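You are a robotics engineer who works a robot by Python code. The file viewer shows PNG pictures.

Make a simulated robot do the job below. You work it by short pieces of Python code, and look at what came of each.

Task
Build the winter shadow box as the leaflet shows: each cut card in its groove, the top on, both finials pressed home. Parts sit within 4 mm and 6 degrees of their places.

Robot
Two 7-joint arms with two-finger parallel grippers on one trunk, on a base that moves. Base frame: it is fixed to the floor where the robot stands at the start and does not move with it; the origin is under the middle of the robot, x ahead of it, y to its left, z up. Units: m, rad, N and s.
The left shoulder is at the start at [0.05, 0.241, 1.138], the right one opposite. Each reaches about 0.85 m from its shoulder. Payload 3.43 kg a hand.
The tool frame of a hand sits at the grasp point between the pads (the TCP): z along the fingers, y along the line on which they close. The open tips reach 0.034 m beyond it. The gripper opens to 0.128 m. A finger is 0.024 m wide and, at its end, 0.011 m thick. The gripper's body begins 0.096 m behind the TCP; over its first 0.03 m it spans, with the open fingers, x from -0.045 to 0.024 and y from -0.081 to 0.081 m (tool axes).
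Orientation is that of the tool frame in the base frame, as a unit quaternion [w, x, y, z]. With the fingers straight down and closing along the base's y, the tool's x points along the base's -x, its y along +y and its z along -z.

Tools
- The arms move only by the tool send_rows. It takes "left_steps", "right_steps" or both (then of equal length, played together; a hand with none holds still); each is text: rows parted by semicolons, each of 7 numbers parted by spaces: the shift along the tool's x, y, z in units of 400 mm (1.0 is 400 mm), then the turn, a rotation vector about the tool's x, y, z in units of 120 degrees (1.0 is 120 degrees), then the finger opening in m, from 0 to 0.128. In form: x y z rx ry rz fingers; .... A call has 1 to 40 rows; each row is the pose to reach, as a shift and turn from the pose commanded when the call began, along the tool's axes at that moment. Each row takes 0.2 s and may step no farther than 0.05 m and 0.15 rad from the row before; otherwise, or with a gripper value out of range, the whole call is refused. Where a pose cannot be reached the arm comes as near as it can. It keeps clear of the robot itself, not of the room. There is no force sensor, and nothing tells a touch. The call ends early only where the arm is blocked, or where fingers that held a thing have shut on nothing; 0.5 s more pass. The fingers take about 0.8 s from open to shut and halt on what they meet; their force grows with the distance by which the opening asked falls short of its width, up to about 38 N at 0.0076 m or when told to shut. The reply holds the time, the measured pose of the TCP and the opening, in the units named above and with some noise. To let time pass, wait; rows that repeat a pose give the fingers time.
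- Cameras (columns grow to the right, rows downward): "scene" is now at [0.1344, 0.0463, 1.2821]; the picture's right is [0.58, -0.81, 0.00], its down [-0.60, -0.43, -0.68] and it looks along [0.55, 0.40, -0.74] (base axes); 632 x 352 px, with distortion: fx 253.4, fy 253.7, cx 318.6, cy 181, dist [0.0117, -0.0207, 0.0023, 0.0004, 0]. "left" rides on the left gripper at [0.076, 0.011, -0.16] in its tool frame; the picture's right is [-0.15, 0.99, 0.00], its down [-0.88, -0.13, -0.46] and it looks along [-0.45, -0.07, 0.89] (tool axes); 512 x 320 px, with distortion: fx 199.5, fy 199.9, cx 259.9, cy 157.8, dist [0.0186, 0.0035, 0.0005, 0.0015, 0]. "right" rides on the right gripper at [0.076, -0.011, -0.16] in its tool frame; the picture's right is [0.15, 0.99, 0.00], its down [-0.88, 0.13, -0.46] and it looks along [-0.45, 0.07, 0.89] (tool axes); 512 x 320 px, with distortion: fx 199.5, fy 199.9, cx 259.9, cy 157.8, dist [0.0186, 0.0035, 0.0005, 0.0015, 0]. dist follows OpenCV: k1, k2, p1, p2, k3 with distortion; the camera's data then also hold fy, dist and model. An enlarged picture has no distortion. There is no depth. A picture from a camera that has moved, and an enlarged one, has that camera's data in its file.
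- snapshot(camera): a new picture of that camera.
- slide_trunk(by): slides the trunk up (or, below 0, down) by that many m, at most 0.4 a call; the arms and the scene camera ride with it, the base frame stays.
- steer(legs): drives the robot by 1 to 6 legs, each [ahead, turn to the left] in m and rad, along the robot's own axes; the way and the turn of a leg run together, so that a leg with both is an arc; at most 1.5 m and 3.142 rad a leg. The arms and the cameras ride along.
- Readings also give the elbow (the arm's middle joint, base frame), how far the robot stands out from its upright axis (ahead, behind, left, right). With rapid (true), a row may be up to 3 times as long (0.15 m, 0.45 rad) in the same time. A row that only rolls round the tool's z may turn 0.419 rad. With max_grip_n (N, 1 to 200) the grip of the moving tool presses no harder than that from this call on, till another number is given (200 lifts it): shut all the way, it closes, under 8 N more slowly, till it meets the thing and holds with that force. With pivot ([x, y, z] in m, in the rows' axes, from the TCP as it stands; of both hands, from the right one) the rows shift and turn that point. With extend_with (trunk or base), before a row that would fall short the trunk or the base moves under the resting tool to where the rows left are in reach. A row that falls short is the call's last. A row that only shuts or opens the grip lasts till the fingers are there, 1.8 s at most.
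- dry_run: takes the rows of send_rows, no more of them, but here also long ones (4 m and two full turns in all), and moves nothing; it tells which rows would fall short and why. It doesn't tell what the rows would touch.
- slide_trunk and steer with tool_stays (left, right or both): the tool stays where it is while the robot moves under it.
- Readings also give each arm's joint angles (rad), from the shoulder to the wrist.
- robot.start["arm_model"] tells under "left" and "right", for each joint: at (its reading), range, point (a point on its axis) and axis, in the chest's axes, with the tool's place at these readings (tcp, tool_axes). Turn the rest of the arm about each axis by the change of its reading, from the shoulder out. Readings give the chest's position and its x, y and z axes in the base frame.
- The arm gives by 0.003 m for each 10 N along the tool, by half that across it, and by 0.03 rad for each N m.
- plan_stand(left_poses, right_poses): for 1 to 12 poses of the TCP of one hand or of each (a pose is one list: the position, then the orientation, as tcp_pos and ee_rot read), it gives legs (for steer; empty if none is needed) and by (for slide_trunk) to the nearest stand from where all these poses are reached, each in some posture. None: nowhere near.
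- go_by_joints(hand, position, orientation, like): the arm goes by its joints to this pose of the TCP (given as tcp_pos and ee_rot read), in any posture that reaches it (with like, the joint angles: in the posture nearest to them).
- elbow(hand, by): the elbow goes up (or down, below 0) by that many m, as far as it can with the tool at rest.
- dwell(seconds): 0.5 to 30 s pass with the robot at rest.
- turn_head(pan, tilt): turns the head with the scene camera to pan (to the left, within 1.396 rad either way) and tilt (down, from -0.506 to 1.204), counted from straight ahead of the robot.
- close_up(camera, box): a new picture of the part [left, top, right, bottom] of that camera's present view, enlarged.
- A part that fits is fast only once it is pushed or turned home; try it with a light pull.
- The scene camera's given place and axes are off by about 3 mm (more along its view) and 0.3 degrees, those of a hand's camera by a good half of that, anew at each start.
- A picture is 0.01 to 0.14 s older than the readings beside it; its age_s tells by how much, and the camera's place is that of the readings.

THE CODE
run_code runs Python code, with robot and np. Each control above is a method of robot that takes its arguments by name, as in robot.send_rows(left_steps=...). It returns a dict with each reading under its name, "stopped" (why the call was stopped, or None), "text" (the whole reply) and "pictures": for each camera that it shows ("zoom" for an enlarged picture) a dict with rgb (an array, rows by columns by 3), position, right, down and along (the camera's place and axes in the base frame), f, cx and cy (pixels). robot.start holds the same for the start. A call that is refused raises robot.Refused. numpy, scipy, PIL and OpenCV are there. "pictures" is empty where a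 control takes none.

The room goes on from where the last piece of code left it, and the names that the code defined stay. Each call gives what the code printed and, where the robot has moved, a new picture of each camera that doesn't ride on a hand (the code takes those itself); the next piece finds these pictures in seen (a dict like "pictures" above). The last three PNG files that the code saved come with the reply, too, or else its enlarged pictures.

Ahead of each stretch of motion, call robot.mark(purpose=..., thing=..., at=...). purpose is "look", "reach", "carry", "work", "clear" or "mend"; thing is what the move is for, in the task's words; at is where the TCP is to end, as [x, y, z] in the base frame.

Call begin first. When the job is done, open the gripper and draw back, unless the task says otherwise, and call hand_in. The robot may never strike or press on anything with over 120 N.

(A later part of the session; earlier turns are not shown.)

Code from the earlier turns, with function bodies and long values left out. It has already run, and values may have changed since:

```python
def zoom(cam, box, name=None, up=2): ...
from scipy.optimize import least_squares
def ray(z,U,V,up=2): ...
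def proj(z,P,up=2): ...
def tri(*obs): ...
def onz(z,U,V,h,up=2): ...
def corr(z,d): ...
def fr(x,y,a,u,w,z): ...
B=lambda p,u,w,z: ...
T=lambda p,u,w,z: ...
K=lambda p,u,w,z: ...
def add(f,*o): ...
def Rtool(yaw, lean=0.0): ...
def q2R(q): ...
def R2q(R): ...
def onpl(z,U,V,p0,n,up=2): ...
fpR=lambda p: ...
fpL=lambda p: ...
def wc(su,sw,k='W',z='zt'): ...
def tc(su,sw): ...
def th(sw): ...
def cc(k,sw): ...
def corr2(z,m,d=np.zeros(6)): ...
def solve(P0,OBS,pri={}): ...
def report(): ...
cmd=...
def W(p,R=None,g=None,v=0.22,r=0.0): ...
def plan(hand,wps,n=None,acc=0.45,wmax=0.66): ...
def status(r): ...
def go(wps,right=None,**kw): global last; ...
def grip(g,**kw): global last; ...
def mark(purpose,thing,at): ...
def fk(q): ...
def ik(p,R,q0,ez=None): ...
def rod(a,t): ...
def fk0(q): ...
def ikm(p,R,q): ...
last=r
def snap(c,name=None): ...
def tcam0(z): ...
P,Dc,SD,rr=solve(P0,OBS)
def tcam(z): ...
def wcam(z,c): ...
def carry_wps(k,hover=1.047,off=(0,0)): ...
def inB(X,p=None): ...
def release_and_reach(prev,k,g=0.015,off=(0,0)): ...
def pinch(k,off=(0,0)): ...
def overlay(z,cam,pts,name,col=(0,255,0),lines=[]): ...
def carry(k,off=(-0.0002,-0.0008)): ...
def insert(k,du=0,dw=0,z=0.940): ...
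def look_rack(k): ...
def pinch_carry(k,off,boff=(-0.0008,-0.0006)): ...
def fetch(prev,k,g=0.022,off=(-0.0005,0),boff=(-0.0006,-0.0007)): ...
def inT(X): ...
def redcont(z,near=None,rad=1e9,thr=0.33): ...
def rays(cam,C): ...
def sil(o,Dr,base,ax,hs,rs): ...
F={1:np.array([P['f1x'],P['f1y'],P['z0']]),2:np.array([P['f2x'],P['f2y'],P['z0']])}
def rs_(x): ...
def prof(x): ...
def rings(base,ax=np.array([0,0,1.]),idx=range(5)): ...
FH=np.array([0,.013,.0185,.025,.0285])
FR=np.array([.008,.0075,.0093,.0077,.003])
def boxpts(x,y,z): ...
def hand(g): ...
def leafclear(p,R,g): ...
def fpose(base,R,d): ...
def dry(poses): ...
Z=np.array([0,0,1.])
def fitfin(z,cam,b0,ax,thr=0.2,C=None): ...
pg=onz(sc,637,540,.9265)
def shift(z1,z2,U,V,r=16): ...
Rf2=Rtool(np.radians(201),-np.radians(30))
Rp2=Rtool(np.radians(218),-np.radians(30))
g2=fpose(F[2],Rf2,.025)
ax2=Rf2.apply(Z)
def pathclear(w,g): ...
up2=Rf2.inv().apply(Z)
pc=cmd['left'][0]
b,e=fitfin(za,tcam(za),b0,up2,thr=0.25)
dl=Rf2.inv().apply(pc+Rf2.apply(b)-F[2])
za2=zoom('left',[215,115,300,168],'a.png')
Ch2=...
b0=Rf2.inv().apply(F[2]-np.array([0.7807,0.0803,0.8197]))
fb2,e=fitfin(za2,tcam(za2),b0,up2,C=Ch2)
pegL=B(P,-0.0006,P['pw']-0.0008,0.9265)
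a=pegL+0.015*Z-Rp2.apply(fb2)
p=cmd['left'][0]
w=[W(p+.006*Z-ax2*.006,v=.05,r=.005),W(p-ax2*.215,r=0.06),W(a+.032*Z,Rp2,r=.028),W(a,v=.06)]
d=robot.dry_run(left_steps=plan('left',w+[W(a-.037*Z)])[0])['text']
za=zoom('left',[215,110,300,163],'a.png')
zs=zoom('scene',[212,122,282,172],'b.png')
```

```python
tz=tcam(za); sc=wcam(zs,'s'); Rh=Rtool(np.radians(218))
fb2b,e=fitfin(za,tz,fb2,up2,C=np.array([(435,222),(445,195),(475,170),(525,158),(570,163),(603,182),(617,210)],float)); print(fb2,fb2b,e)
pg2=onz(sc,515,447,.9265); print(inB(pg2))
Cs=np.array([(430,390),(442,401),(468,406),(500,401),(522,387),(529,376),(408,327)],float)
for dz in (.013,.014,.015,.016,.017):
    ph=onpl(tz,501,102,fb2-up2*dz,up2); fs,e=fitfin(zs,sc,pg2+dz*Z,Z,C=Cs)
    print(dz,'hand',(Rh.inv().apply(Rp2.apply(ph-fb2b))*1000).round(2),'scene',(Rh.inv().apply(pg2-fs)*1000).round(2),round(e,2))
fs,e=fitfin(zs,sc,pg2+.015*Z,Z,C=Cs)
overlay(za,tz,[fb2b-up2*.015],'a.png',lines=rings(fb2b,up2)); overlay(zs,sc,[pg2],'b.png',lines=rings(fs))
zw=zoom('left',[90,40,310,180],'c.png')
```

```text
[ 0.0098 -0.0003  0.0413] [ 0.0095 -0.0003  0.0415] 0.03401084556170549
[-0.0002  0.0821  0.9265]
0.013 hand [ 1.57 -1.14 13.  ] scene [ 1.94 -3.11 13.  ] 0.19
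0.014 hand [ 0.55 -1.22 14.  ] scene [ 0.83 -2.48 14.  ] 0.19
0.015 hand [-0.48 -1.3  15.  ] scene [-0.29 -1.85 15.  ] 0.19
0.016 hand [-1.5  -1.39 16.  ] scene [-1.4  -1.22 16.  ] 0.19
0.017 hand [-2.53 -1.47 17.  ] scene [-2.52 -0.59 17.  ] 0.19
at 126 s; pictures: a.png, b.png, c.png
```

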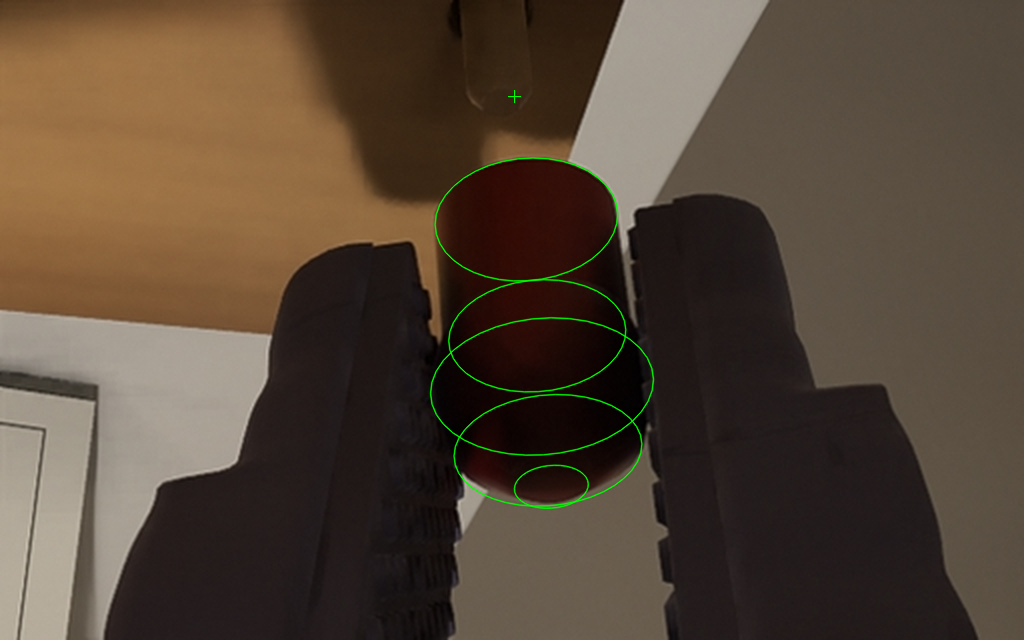

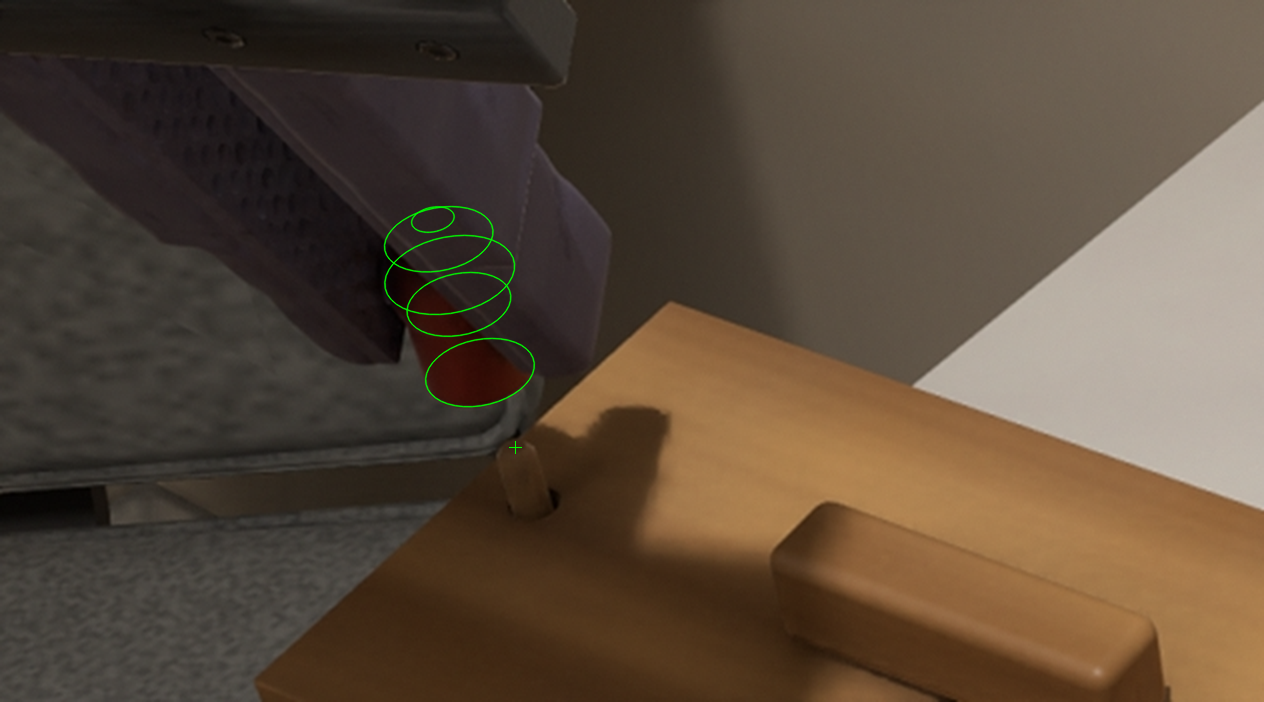

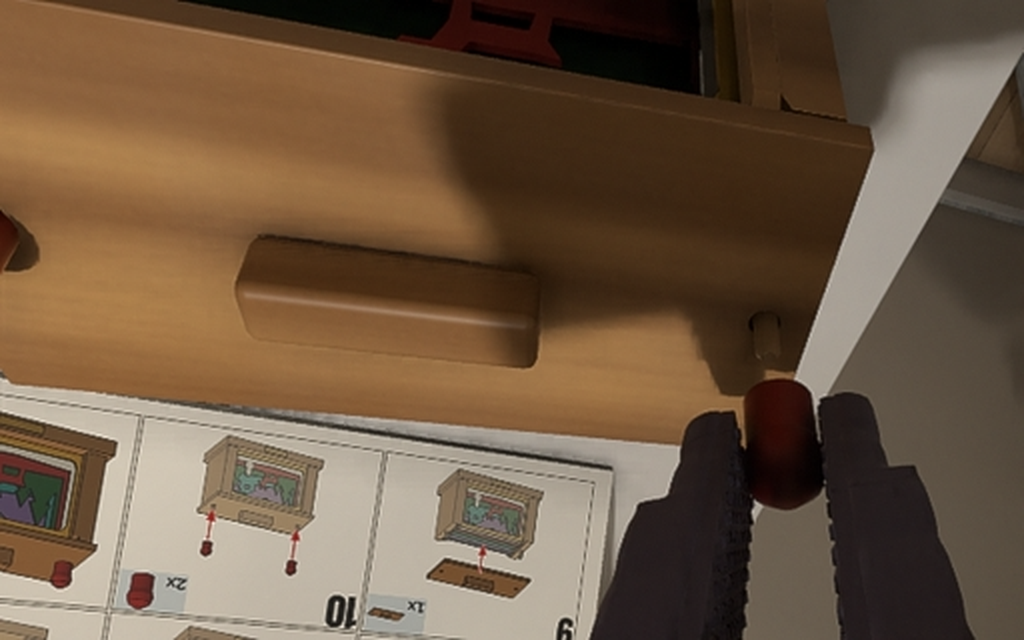

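```python
p=cmd['left'][0]+Rh.apply([-0.0010,-0.00135,0]); zc2=p[2]-0.0155; print(zc2)
at=np.array([p[0],p[1],zc2-0.006]); mark('carry','second finial',at)
go([W([p[0],p[1],zc2+0.007],v=.025),W(at,v=.015)])
za=zoom('left',[215,110,300,163]); overlay(za,tcam(za),[],'a.png',lines=rings(fb2b,up2,[0,3])); zs=zoom('scene',[212,122,282,172],'b.png')
```

```text
0.9667
t 127.8 stopped None tcp [0.4006, 0.4674, 0.9606] err mm [-1.1  0.  -0.1] rot mrad [0.2 1.4 3.5] grip 0.0174 
  q [2.306, 1.747, -2.128, 2.471, 1.131, -1.6, 1.223] elbow [0.0584, 0.5494, 1.1059] chest [0.1103, -0.0001, 1.1373] [-0.309, 0.092]
at 128 s; pictures: scene, a.png, b.png
```

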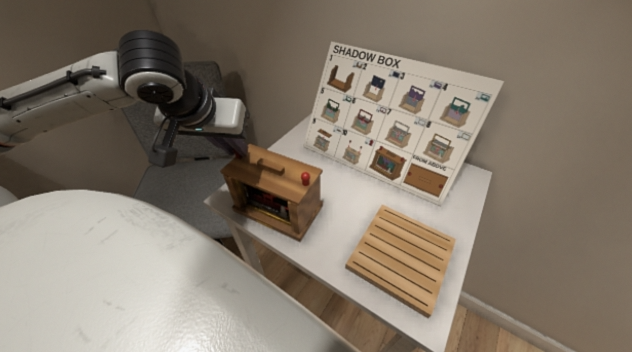

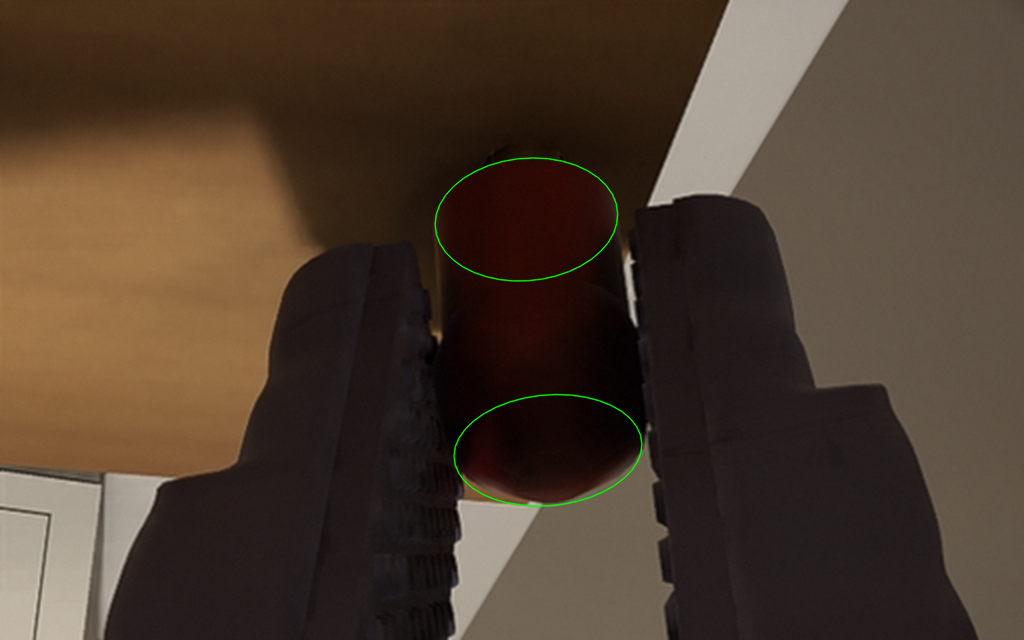

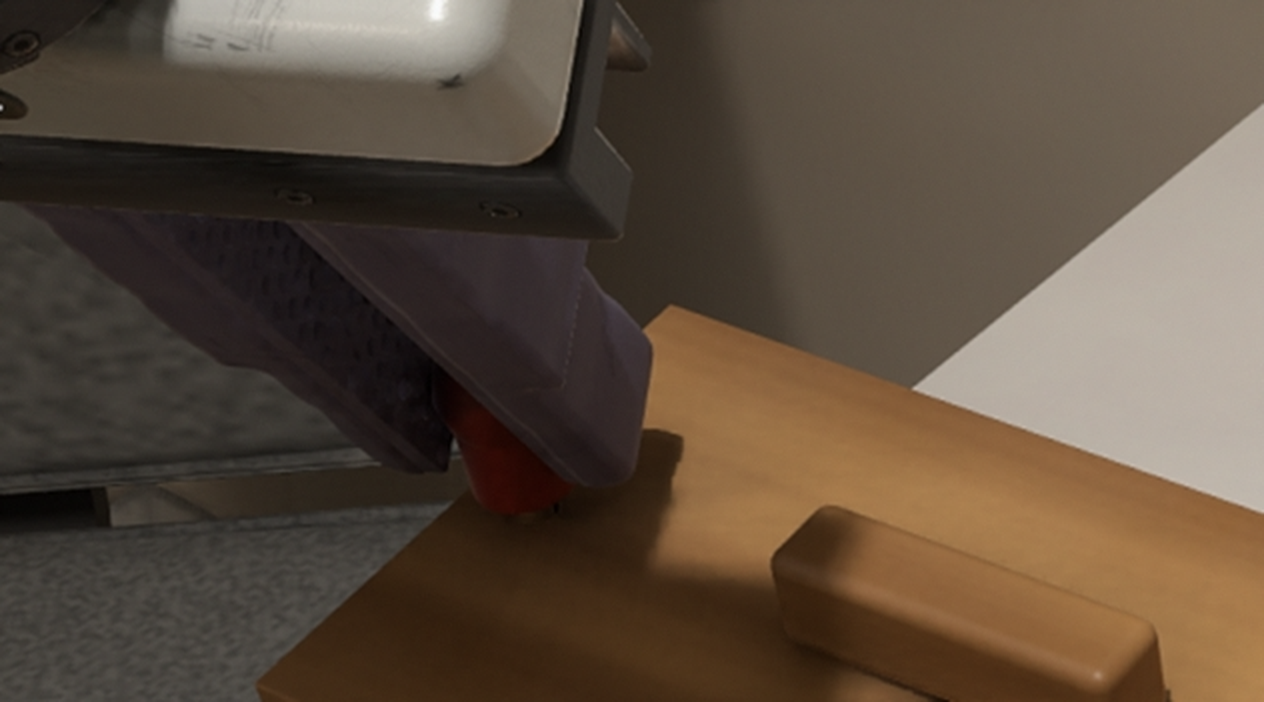

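```python
p=cmd['left'][0].copy(); at=np.array([p[0],p[1],0.9485])+Rh.apply([-0.0007,0,0]); mark('work','second finial',[p[0],p[1],0.955])
go([W([p[0],p[1],0.955],v=.015),W(at,v=.015)])
za=zoom('left',[215,110,300,163]); overlay(za,tcam(za),[],'a.png',lines=rings(fb2b,up2,[0,3]))
zsP=zoom('scene',[212,122,282,172]); overlay(zsP,wcam(zsP,'s'),[],'b.png',lines=rings(np.array([pg2[0],pg2[1],.9145]),Z,[0,3]))
zsW=zoom('scene',[205,135,345,245],'c.png')
```

```text
t 129.1 stopped None tcp [0.4019, 0.4677, 0.9547] err mm [-0.3 -0.1  6.2] rot mrad [ 6.5 -5.2  4.4] grip 0.0174 
  q [2.281, 1.749, -2.142, 2.473, 1.094, -1.578, 1.234] elbow [0.0537, 0.5473, 1.1065] chest [0.1096, -0.0005, 1.137] [-0.309, 0.092]
at 129 s; pictures: scene, a.png, b.png, c.png
```

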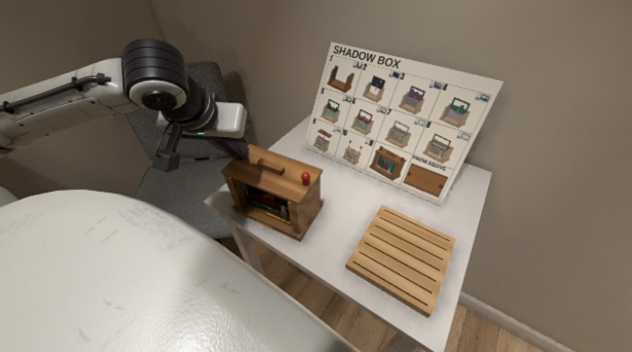

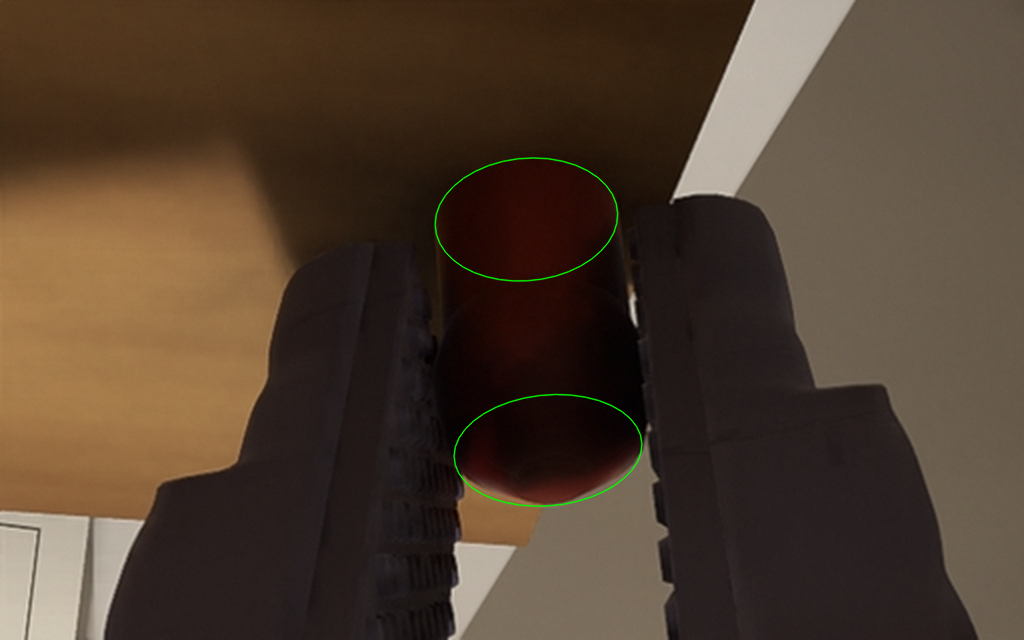

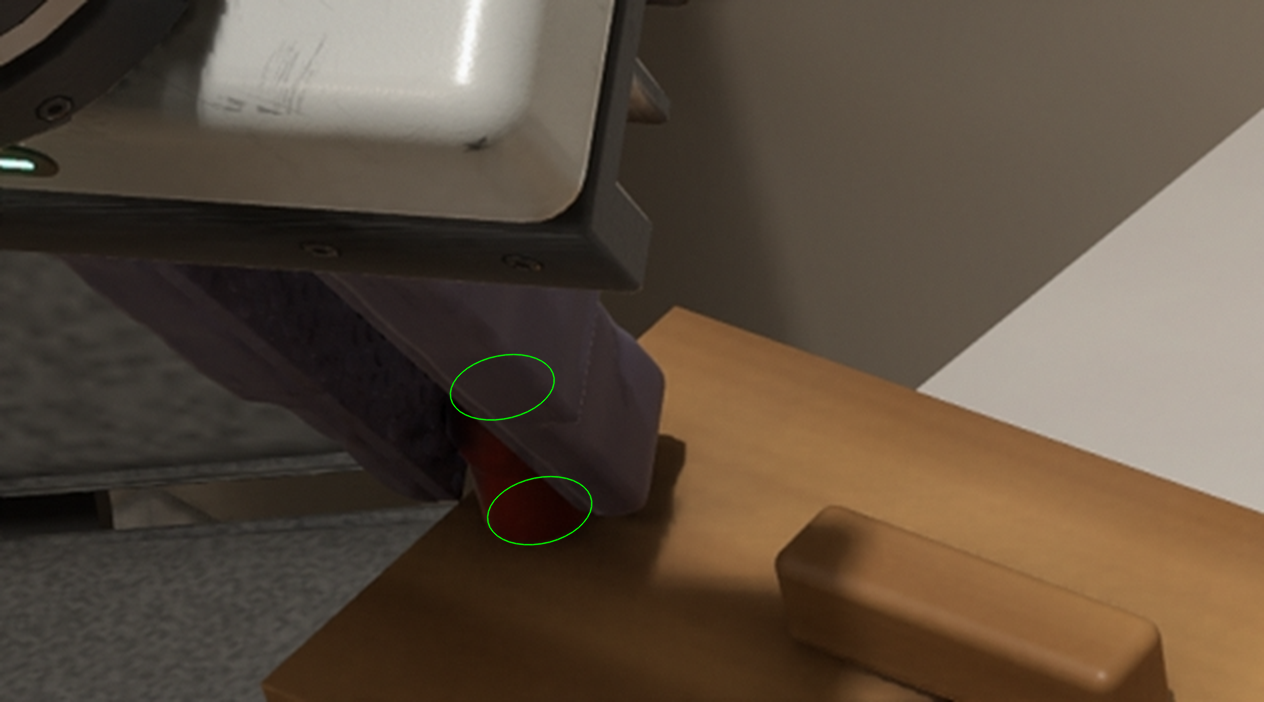

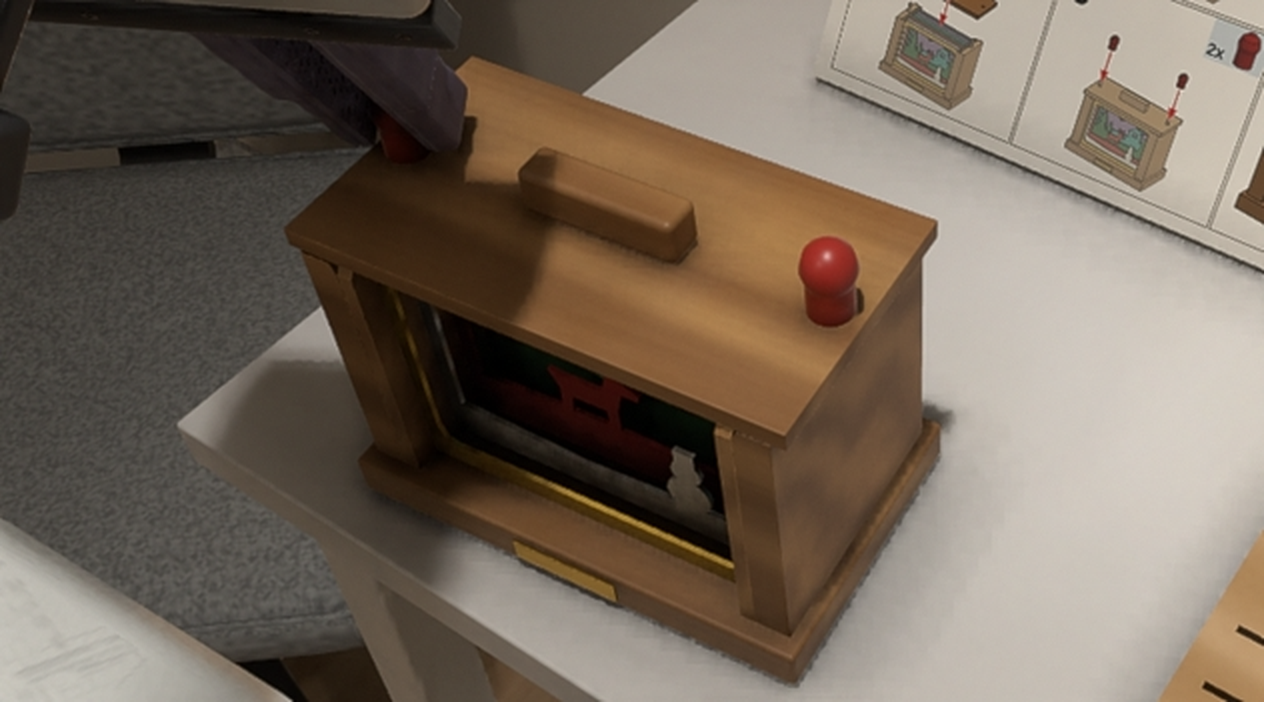

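```python
zaP=za
at=np.array([p[0],p[1],0.9585]); mark('work','second finial',at)
go([W(at,v=.015)])
za=zoom('left',[215,110,300,163]); overlay(za,tcam(za),[],'a.png',lines=rings(fb2b,up2,[0,3]))
zsQ=zoom('scene',[212,122,282,172]); overlay(zsQ,wcam(zsP,'s'),[],'b.png',lines=rings(np.array([pg2[0],pg2[1],.9145]),Z,[0,3]))
zsX=zoom('scene',[205,135,345,245],'c.png')
for n_,uv in [('finial',(403,148)),('top corner',(292,236)),('top back',(475,65)),('base left',(365,465)),('base right',(797,670)),('table',(185,428)),('leaflet',(825,78))]: print(n_,shift(zsW,zsX,*uv,r=18))
print('top corner in hand camera',shift(zaP,za,525,545,r=22))
```

```text
t 130.3 stopped None tcp [0.4019, 0.4657, 0.9559] err mm [ 0.2 -1.7 -2.6] rot mrad [-2.6  5.1  0.8] grip 0.0174 
  q [2.285, 1.744, -2.126, 2.468, 1.124, -1.588, 1.227] elbow [0.0582, 0.5452, 1.1058] chest [0.1109, -0.0001, 1.1386] [-0.309, 0.092]
finial (-1.5, -2.5, 0.95)
top corner (-2.5, -2.0, 0.99)
top back (-1.5, -3.5, 1.0)
base left (-4.0, -2.5, 0.99)
base right (-1.5, 1.0, 0.98)
table (-3.0, 0.0, 1.0)
leaflet (-1.0, -1.5, 0.98)
top corner in hand camera (13.5, 9.5, 0.71)
at 130 s; pictures: scene, a.png, b.png, c.png
```

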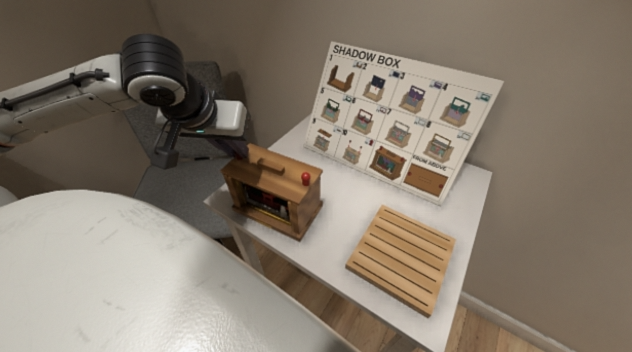

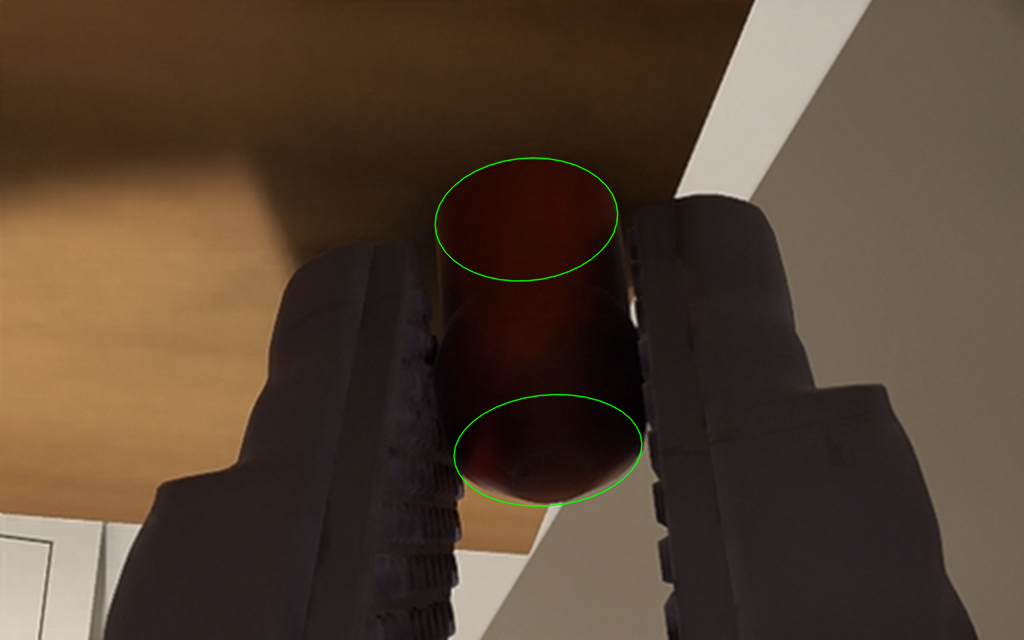

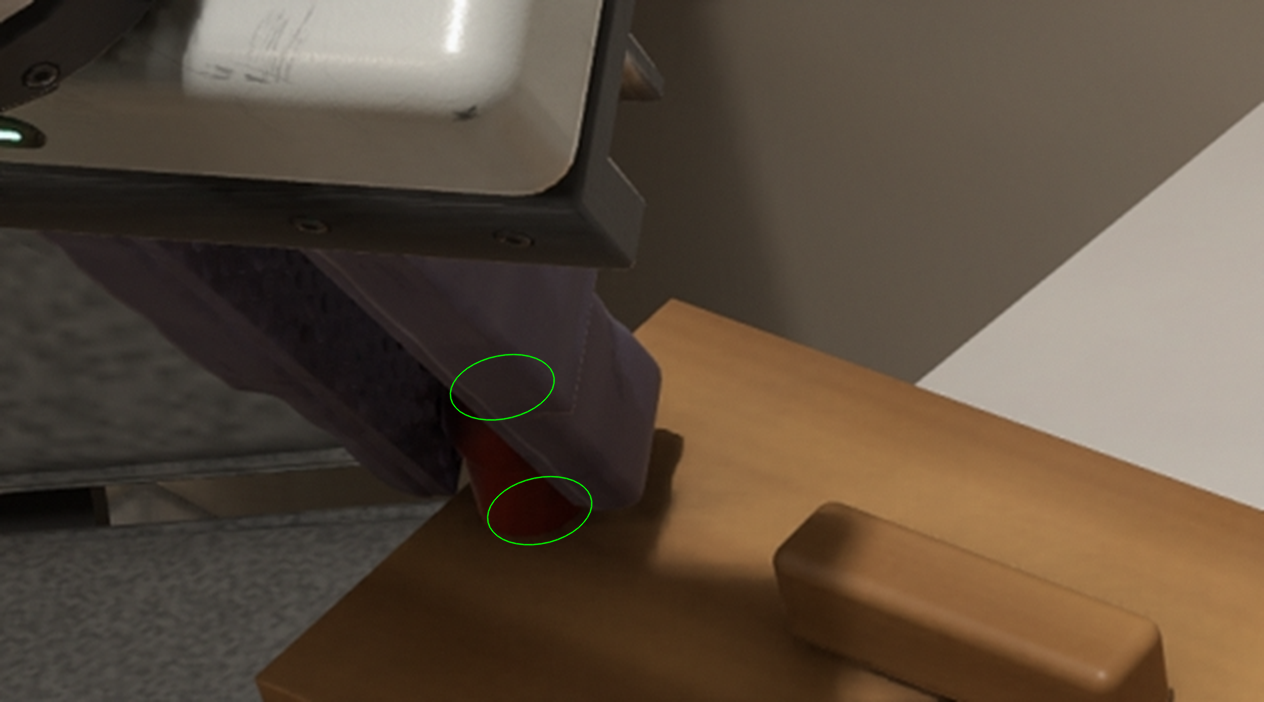

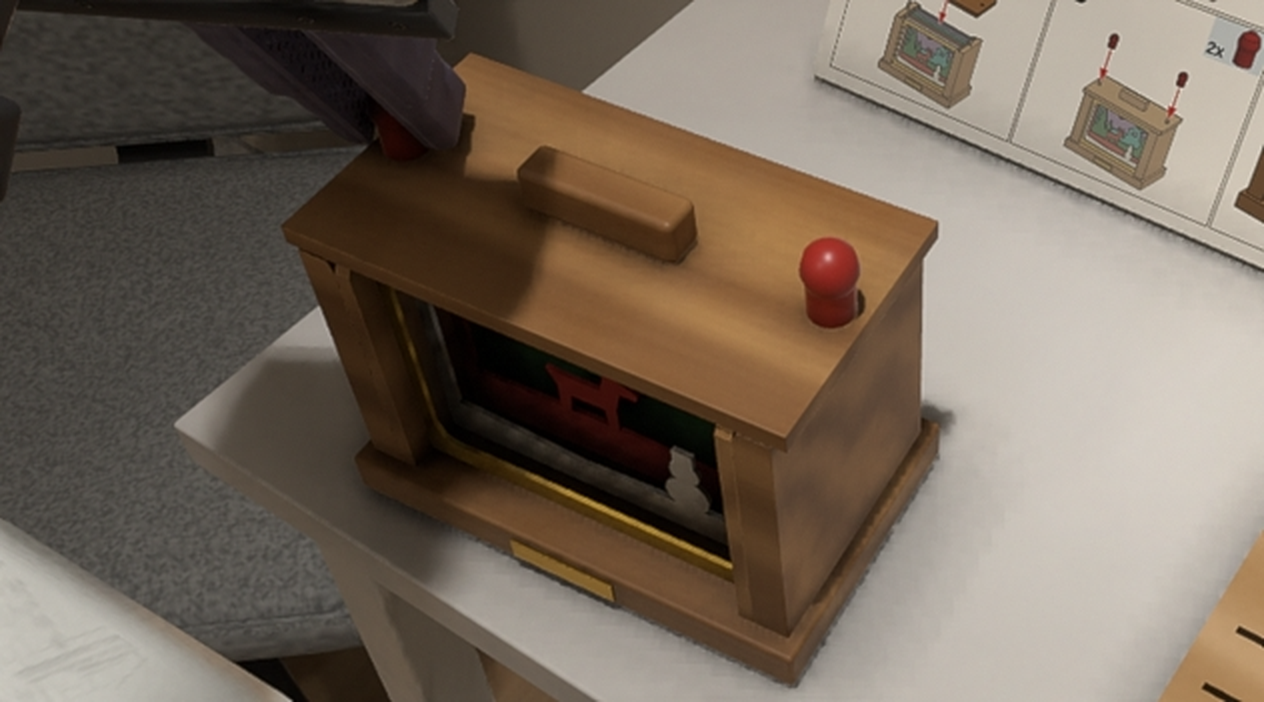

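```python
at=np.array([p[0],p[1],0.9548]); mark('work','second finial',at); go([W(at,v=.015)])
end_=np.array([p[0]+0.01,p[1]+0.02,1.10]); mark('clear','second finial',end_); grip(0.04,max_grip_n=200)
w=[W(at+.055*Z,v=.12,r=.02),W(end_,Rtool(np.radians(218),-np.radians(18)),0.09,v=.18)]
d=robot.dry_run(left_steps=plan('left',w)[0])['text']; print(d)
if 'every row' in d: go(w)
zs=zoom('scene',[205,128,345,245],'a.png')
zt=zoom('scene',[215,130,335,210]); sc=wcam(zt,'s')
overlay(zt,sc,[],'b.png',lines=rings(np.array([pg2[0],pg2[1],.9145]),Z,[0,3])+rings(np.array([pg[0],pg[1],.9145]),Z,[0,3]))
zoom('left',[110,0,330,140],'c.png')
```

```text
t 131.0 stopped None tcp [0.4015, 0.4693, 0.9553] err mm [-0.2  1.9  0.5] rot mrad [-0.4  3.2  3.6] grip 0.0174 
  q [2.278, 1.749, -2.128, 2.466, 1.112, -1.581, 1.225] elbow [0.0548, 0.5491, 1.1032] chest [0.1104, -0.0001, 1.1388] [-0.309, 0.092]
t 131.7 stopped None tcp [0.4001, 0.4669, 0.9546] err mm [-1.6 -0.5 -0.2] rot mrad [-1.  -1.1  2.8] grip 0.0404 
  q [2.278, 1.745, -2.128, 2.471, 1.112, -1.581, 1.232] elbow [0.057, 0.5484, 1.1066] chest [0.1105, -0.0002, 1.1387] [-0.309, 0.092]
every row is in reach
t 133.6 stopped None tcp [0.4111, 0.4873, 1.1003] err mm [-0.6 -0.1  0.3] rot mrad [-0.6 -2.4 -3.4] grip 0.0903 
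  q [2.419, 1.452, -1.808, 2.032, 1.649, -1.92, 1.049] elbow [0.1168, 0.5545, 1.1759] chest [0.1104, -0.0003, 1.1387] [-0.309, 0.092]
at 134 s; pictures: scene, a.png, b.png, c.png
```

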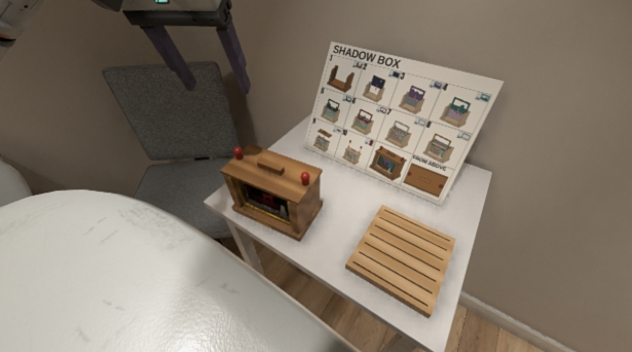

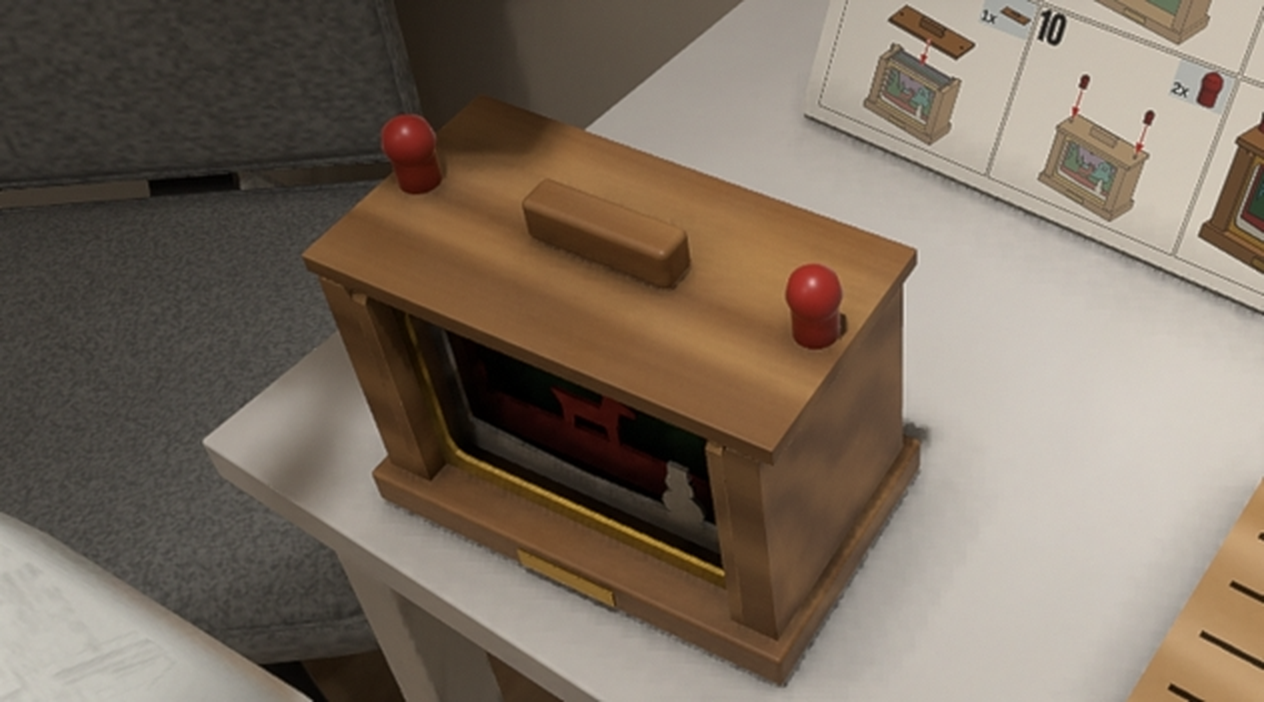

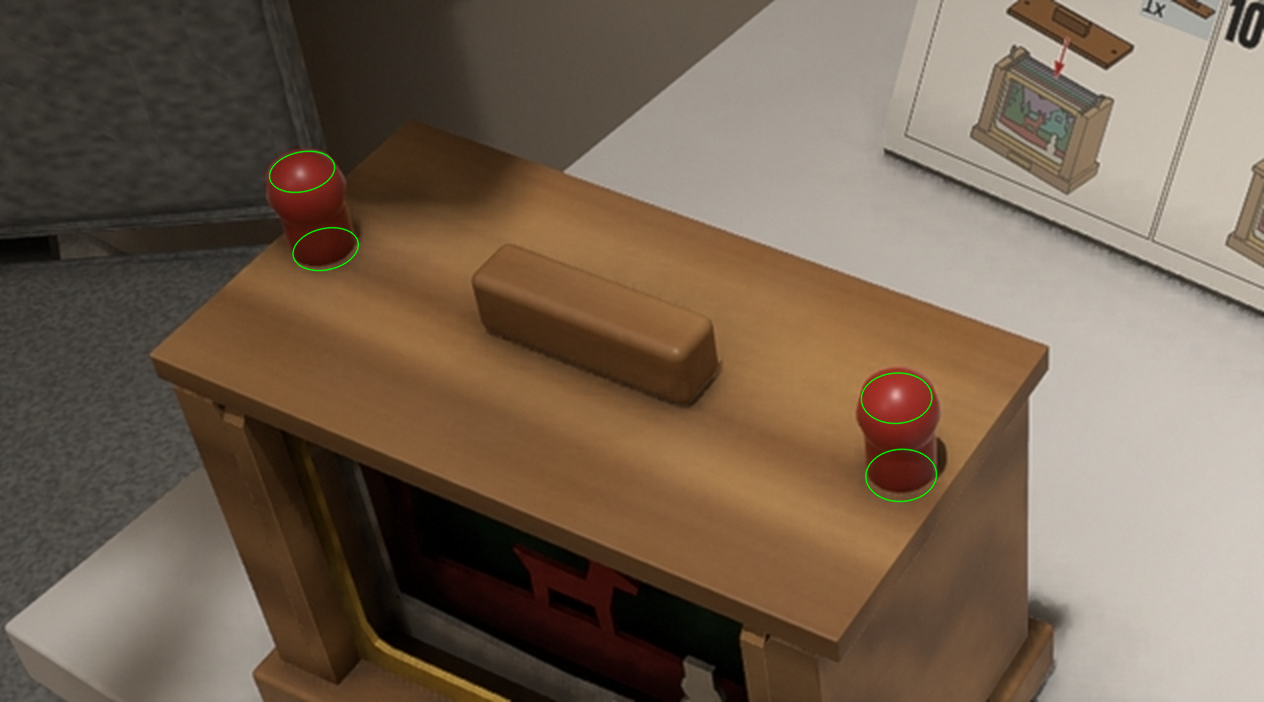

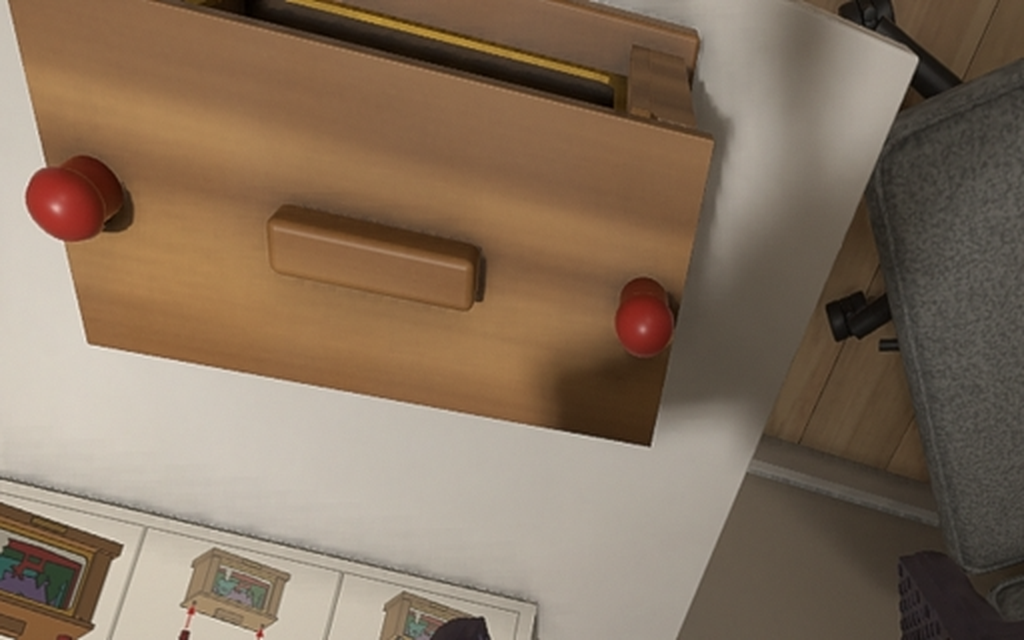

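```python
cs_=np.array([onz(sc,*uv,.9145) for uv in [(150,355),(414,120),(837,643),(1049,347)]]); c0=cs_.mean(0); wv=cs_[:2].mean(0)-cs_[2:].mean(0); wv/=np.linalg.norm(wv)
print('top centre in box frame',inB(c0),'yaw diff deg',np.degrees(np.arctan2(-wv[0],wv[1])-P['ba']))
for sg in (1,-1):
    b=c0+sg*P['pw']*wv; o,Dr=rays(sc,np.array({1:[(305,150),(266,191),(346,186),(322,266),(297,258),(352,250)],-1:[(897,368),(857,412),(939,410),(900,493),(869,474),(933,474)]}[sg],float))
    s=least_squares(lambda x:sil(o,Dr,b+x[0]*Z,Z,FH,FR)*1000,[0.],x_scale=.001,jac='3-point'); print(sg,'finial foot above top, mm',s.x*1000,s.fun.round(1))
```

```text
top centre in box frame [ 0.001  -0.0002  0.9145] yaw diff deg 0.09535281284745095
1 finial foot above top, mm [0.0987] [-0.9  0.8 -0.3 -0.2 -0.2 -0.8]
-1 finial foot above top, mm [0.2048] [-0.6  0.4 -0.9 -0.3  0.1 -1.1]
at 134 s; pictures: none, as the robot has not moved
```

Request:
hand_in()

```text
Handed in.
```

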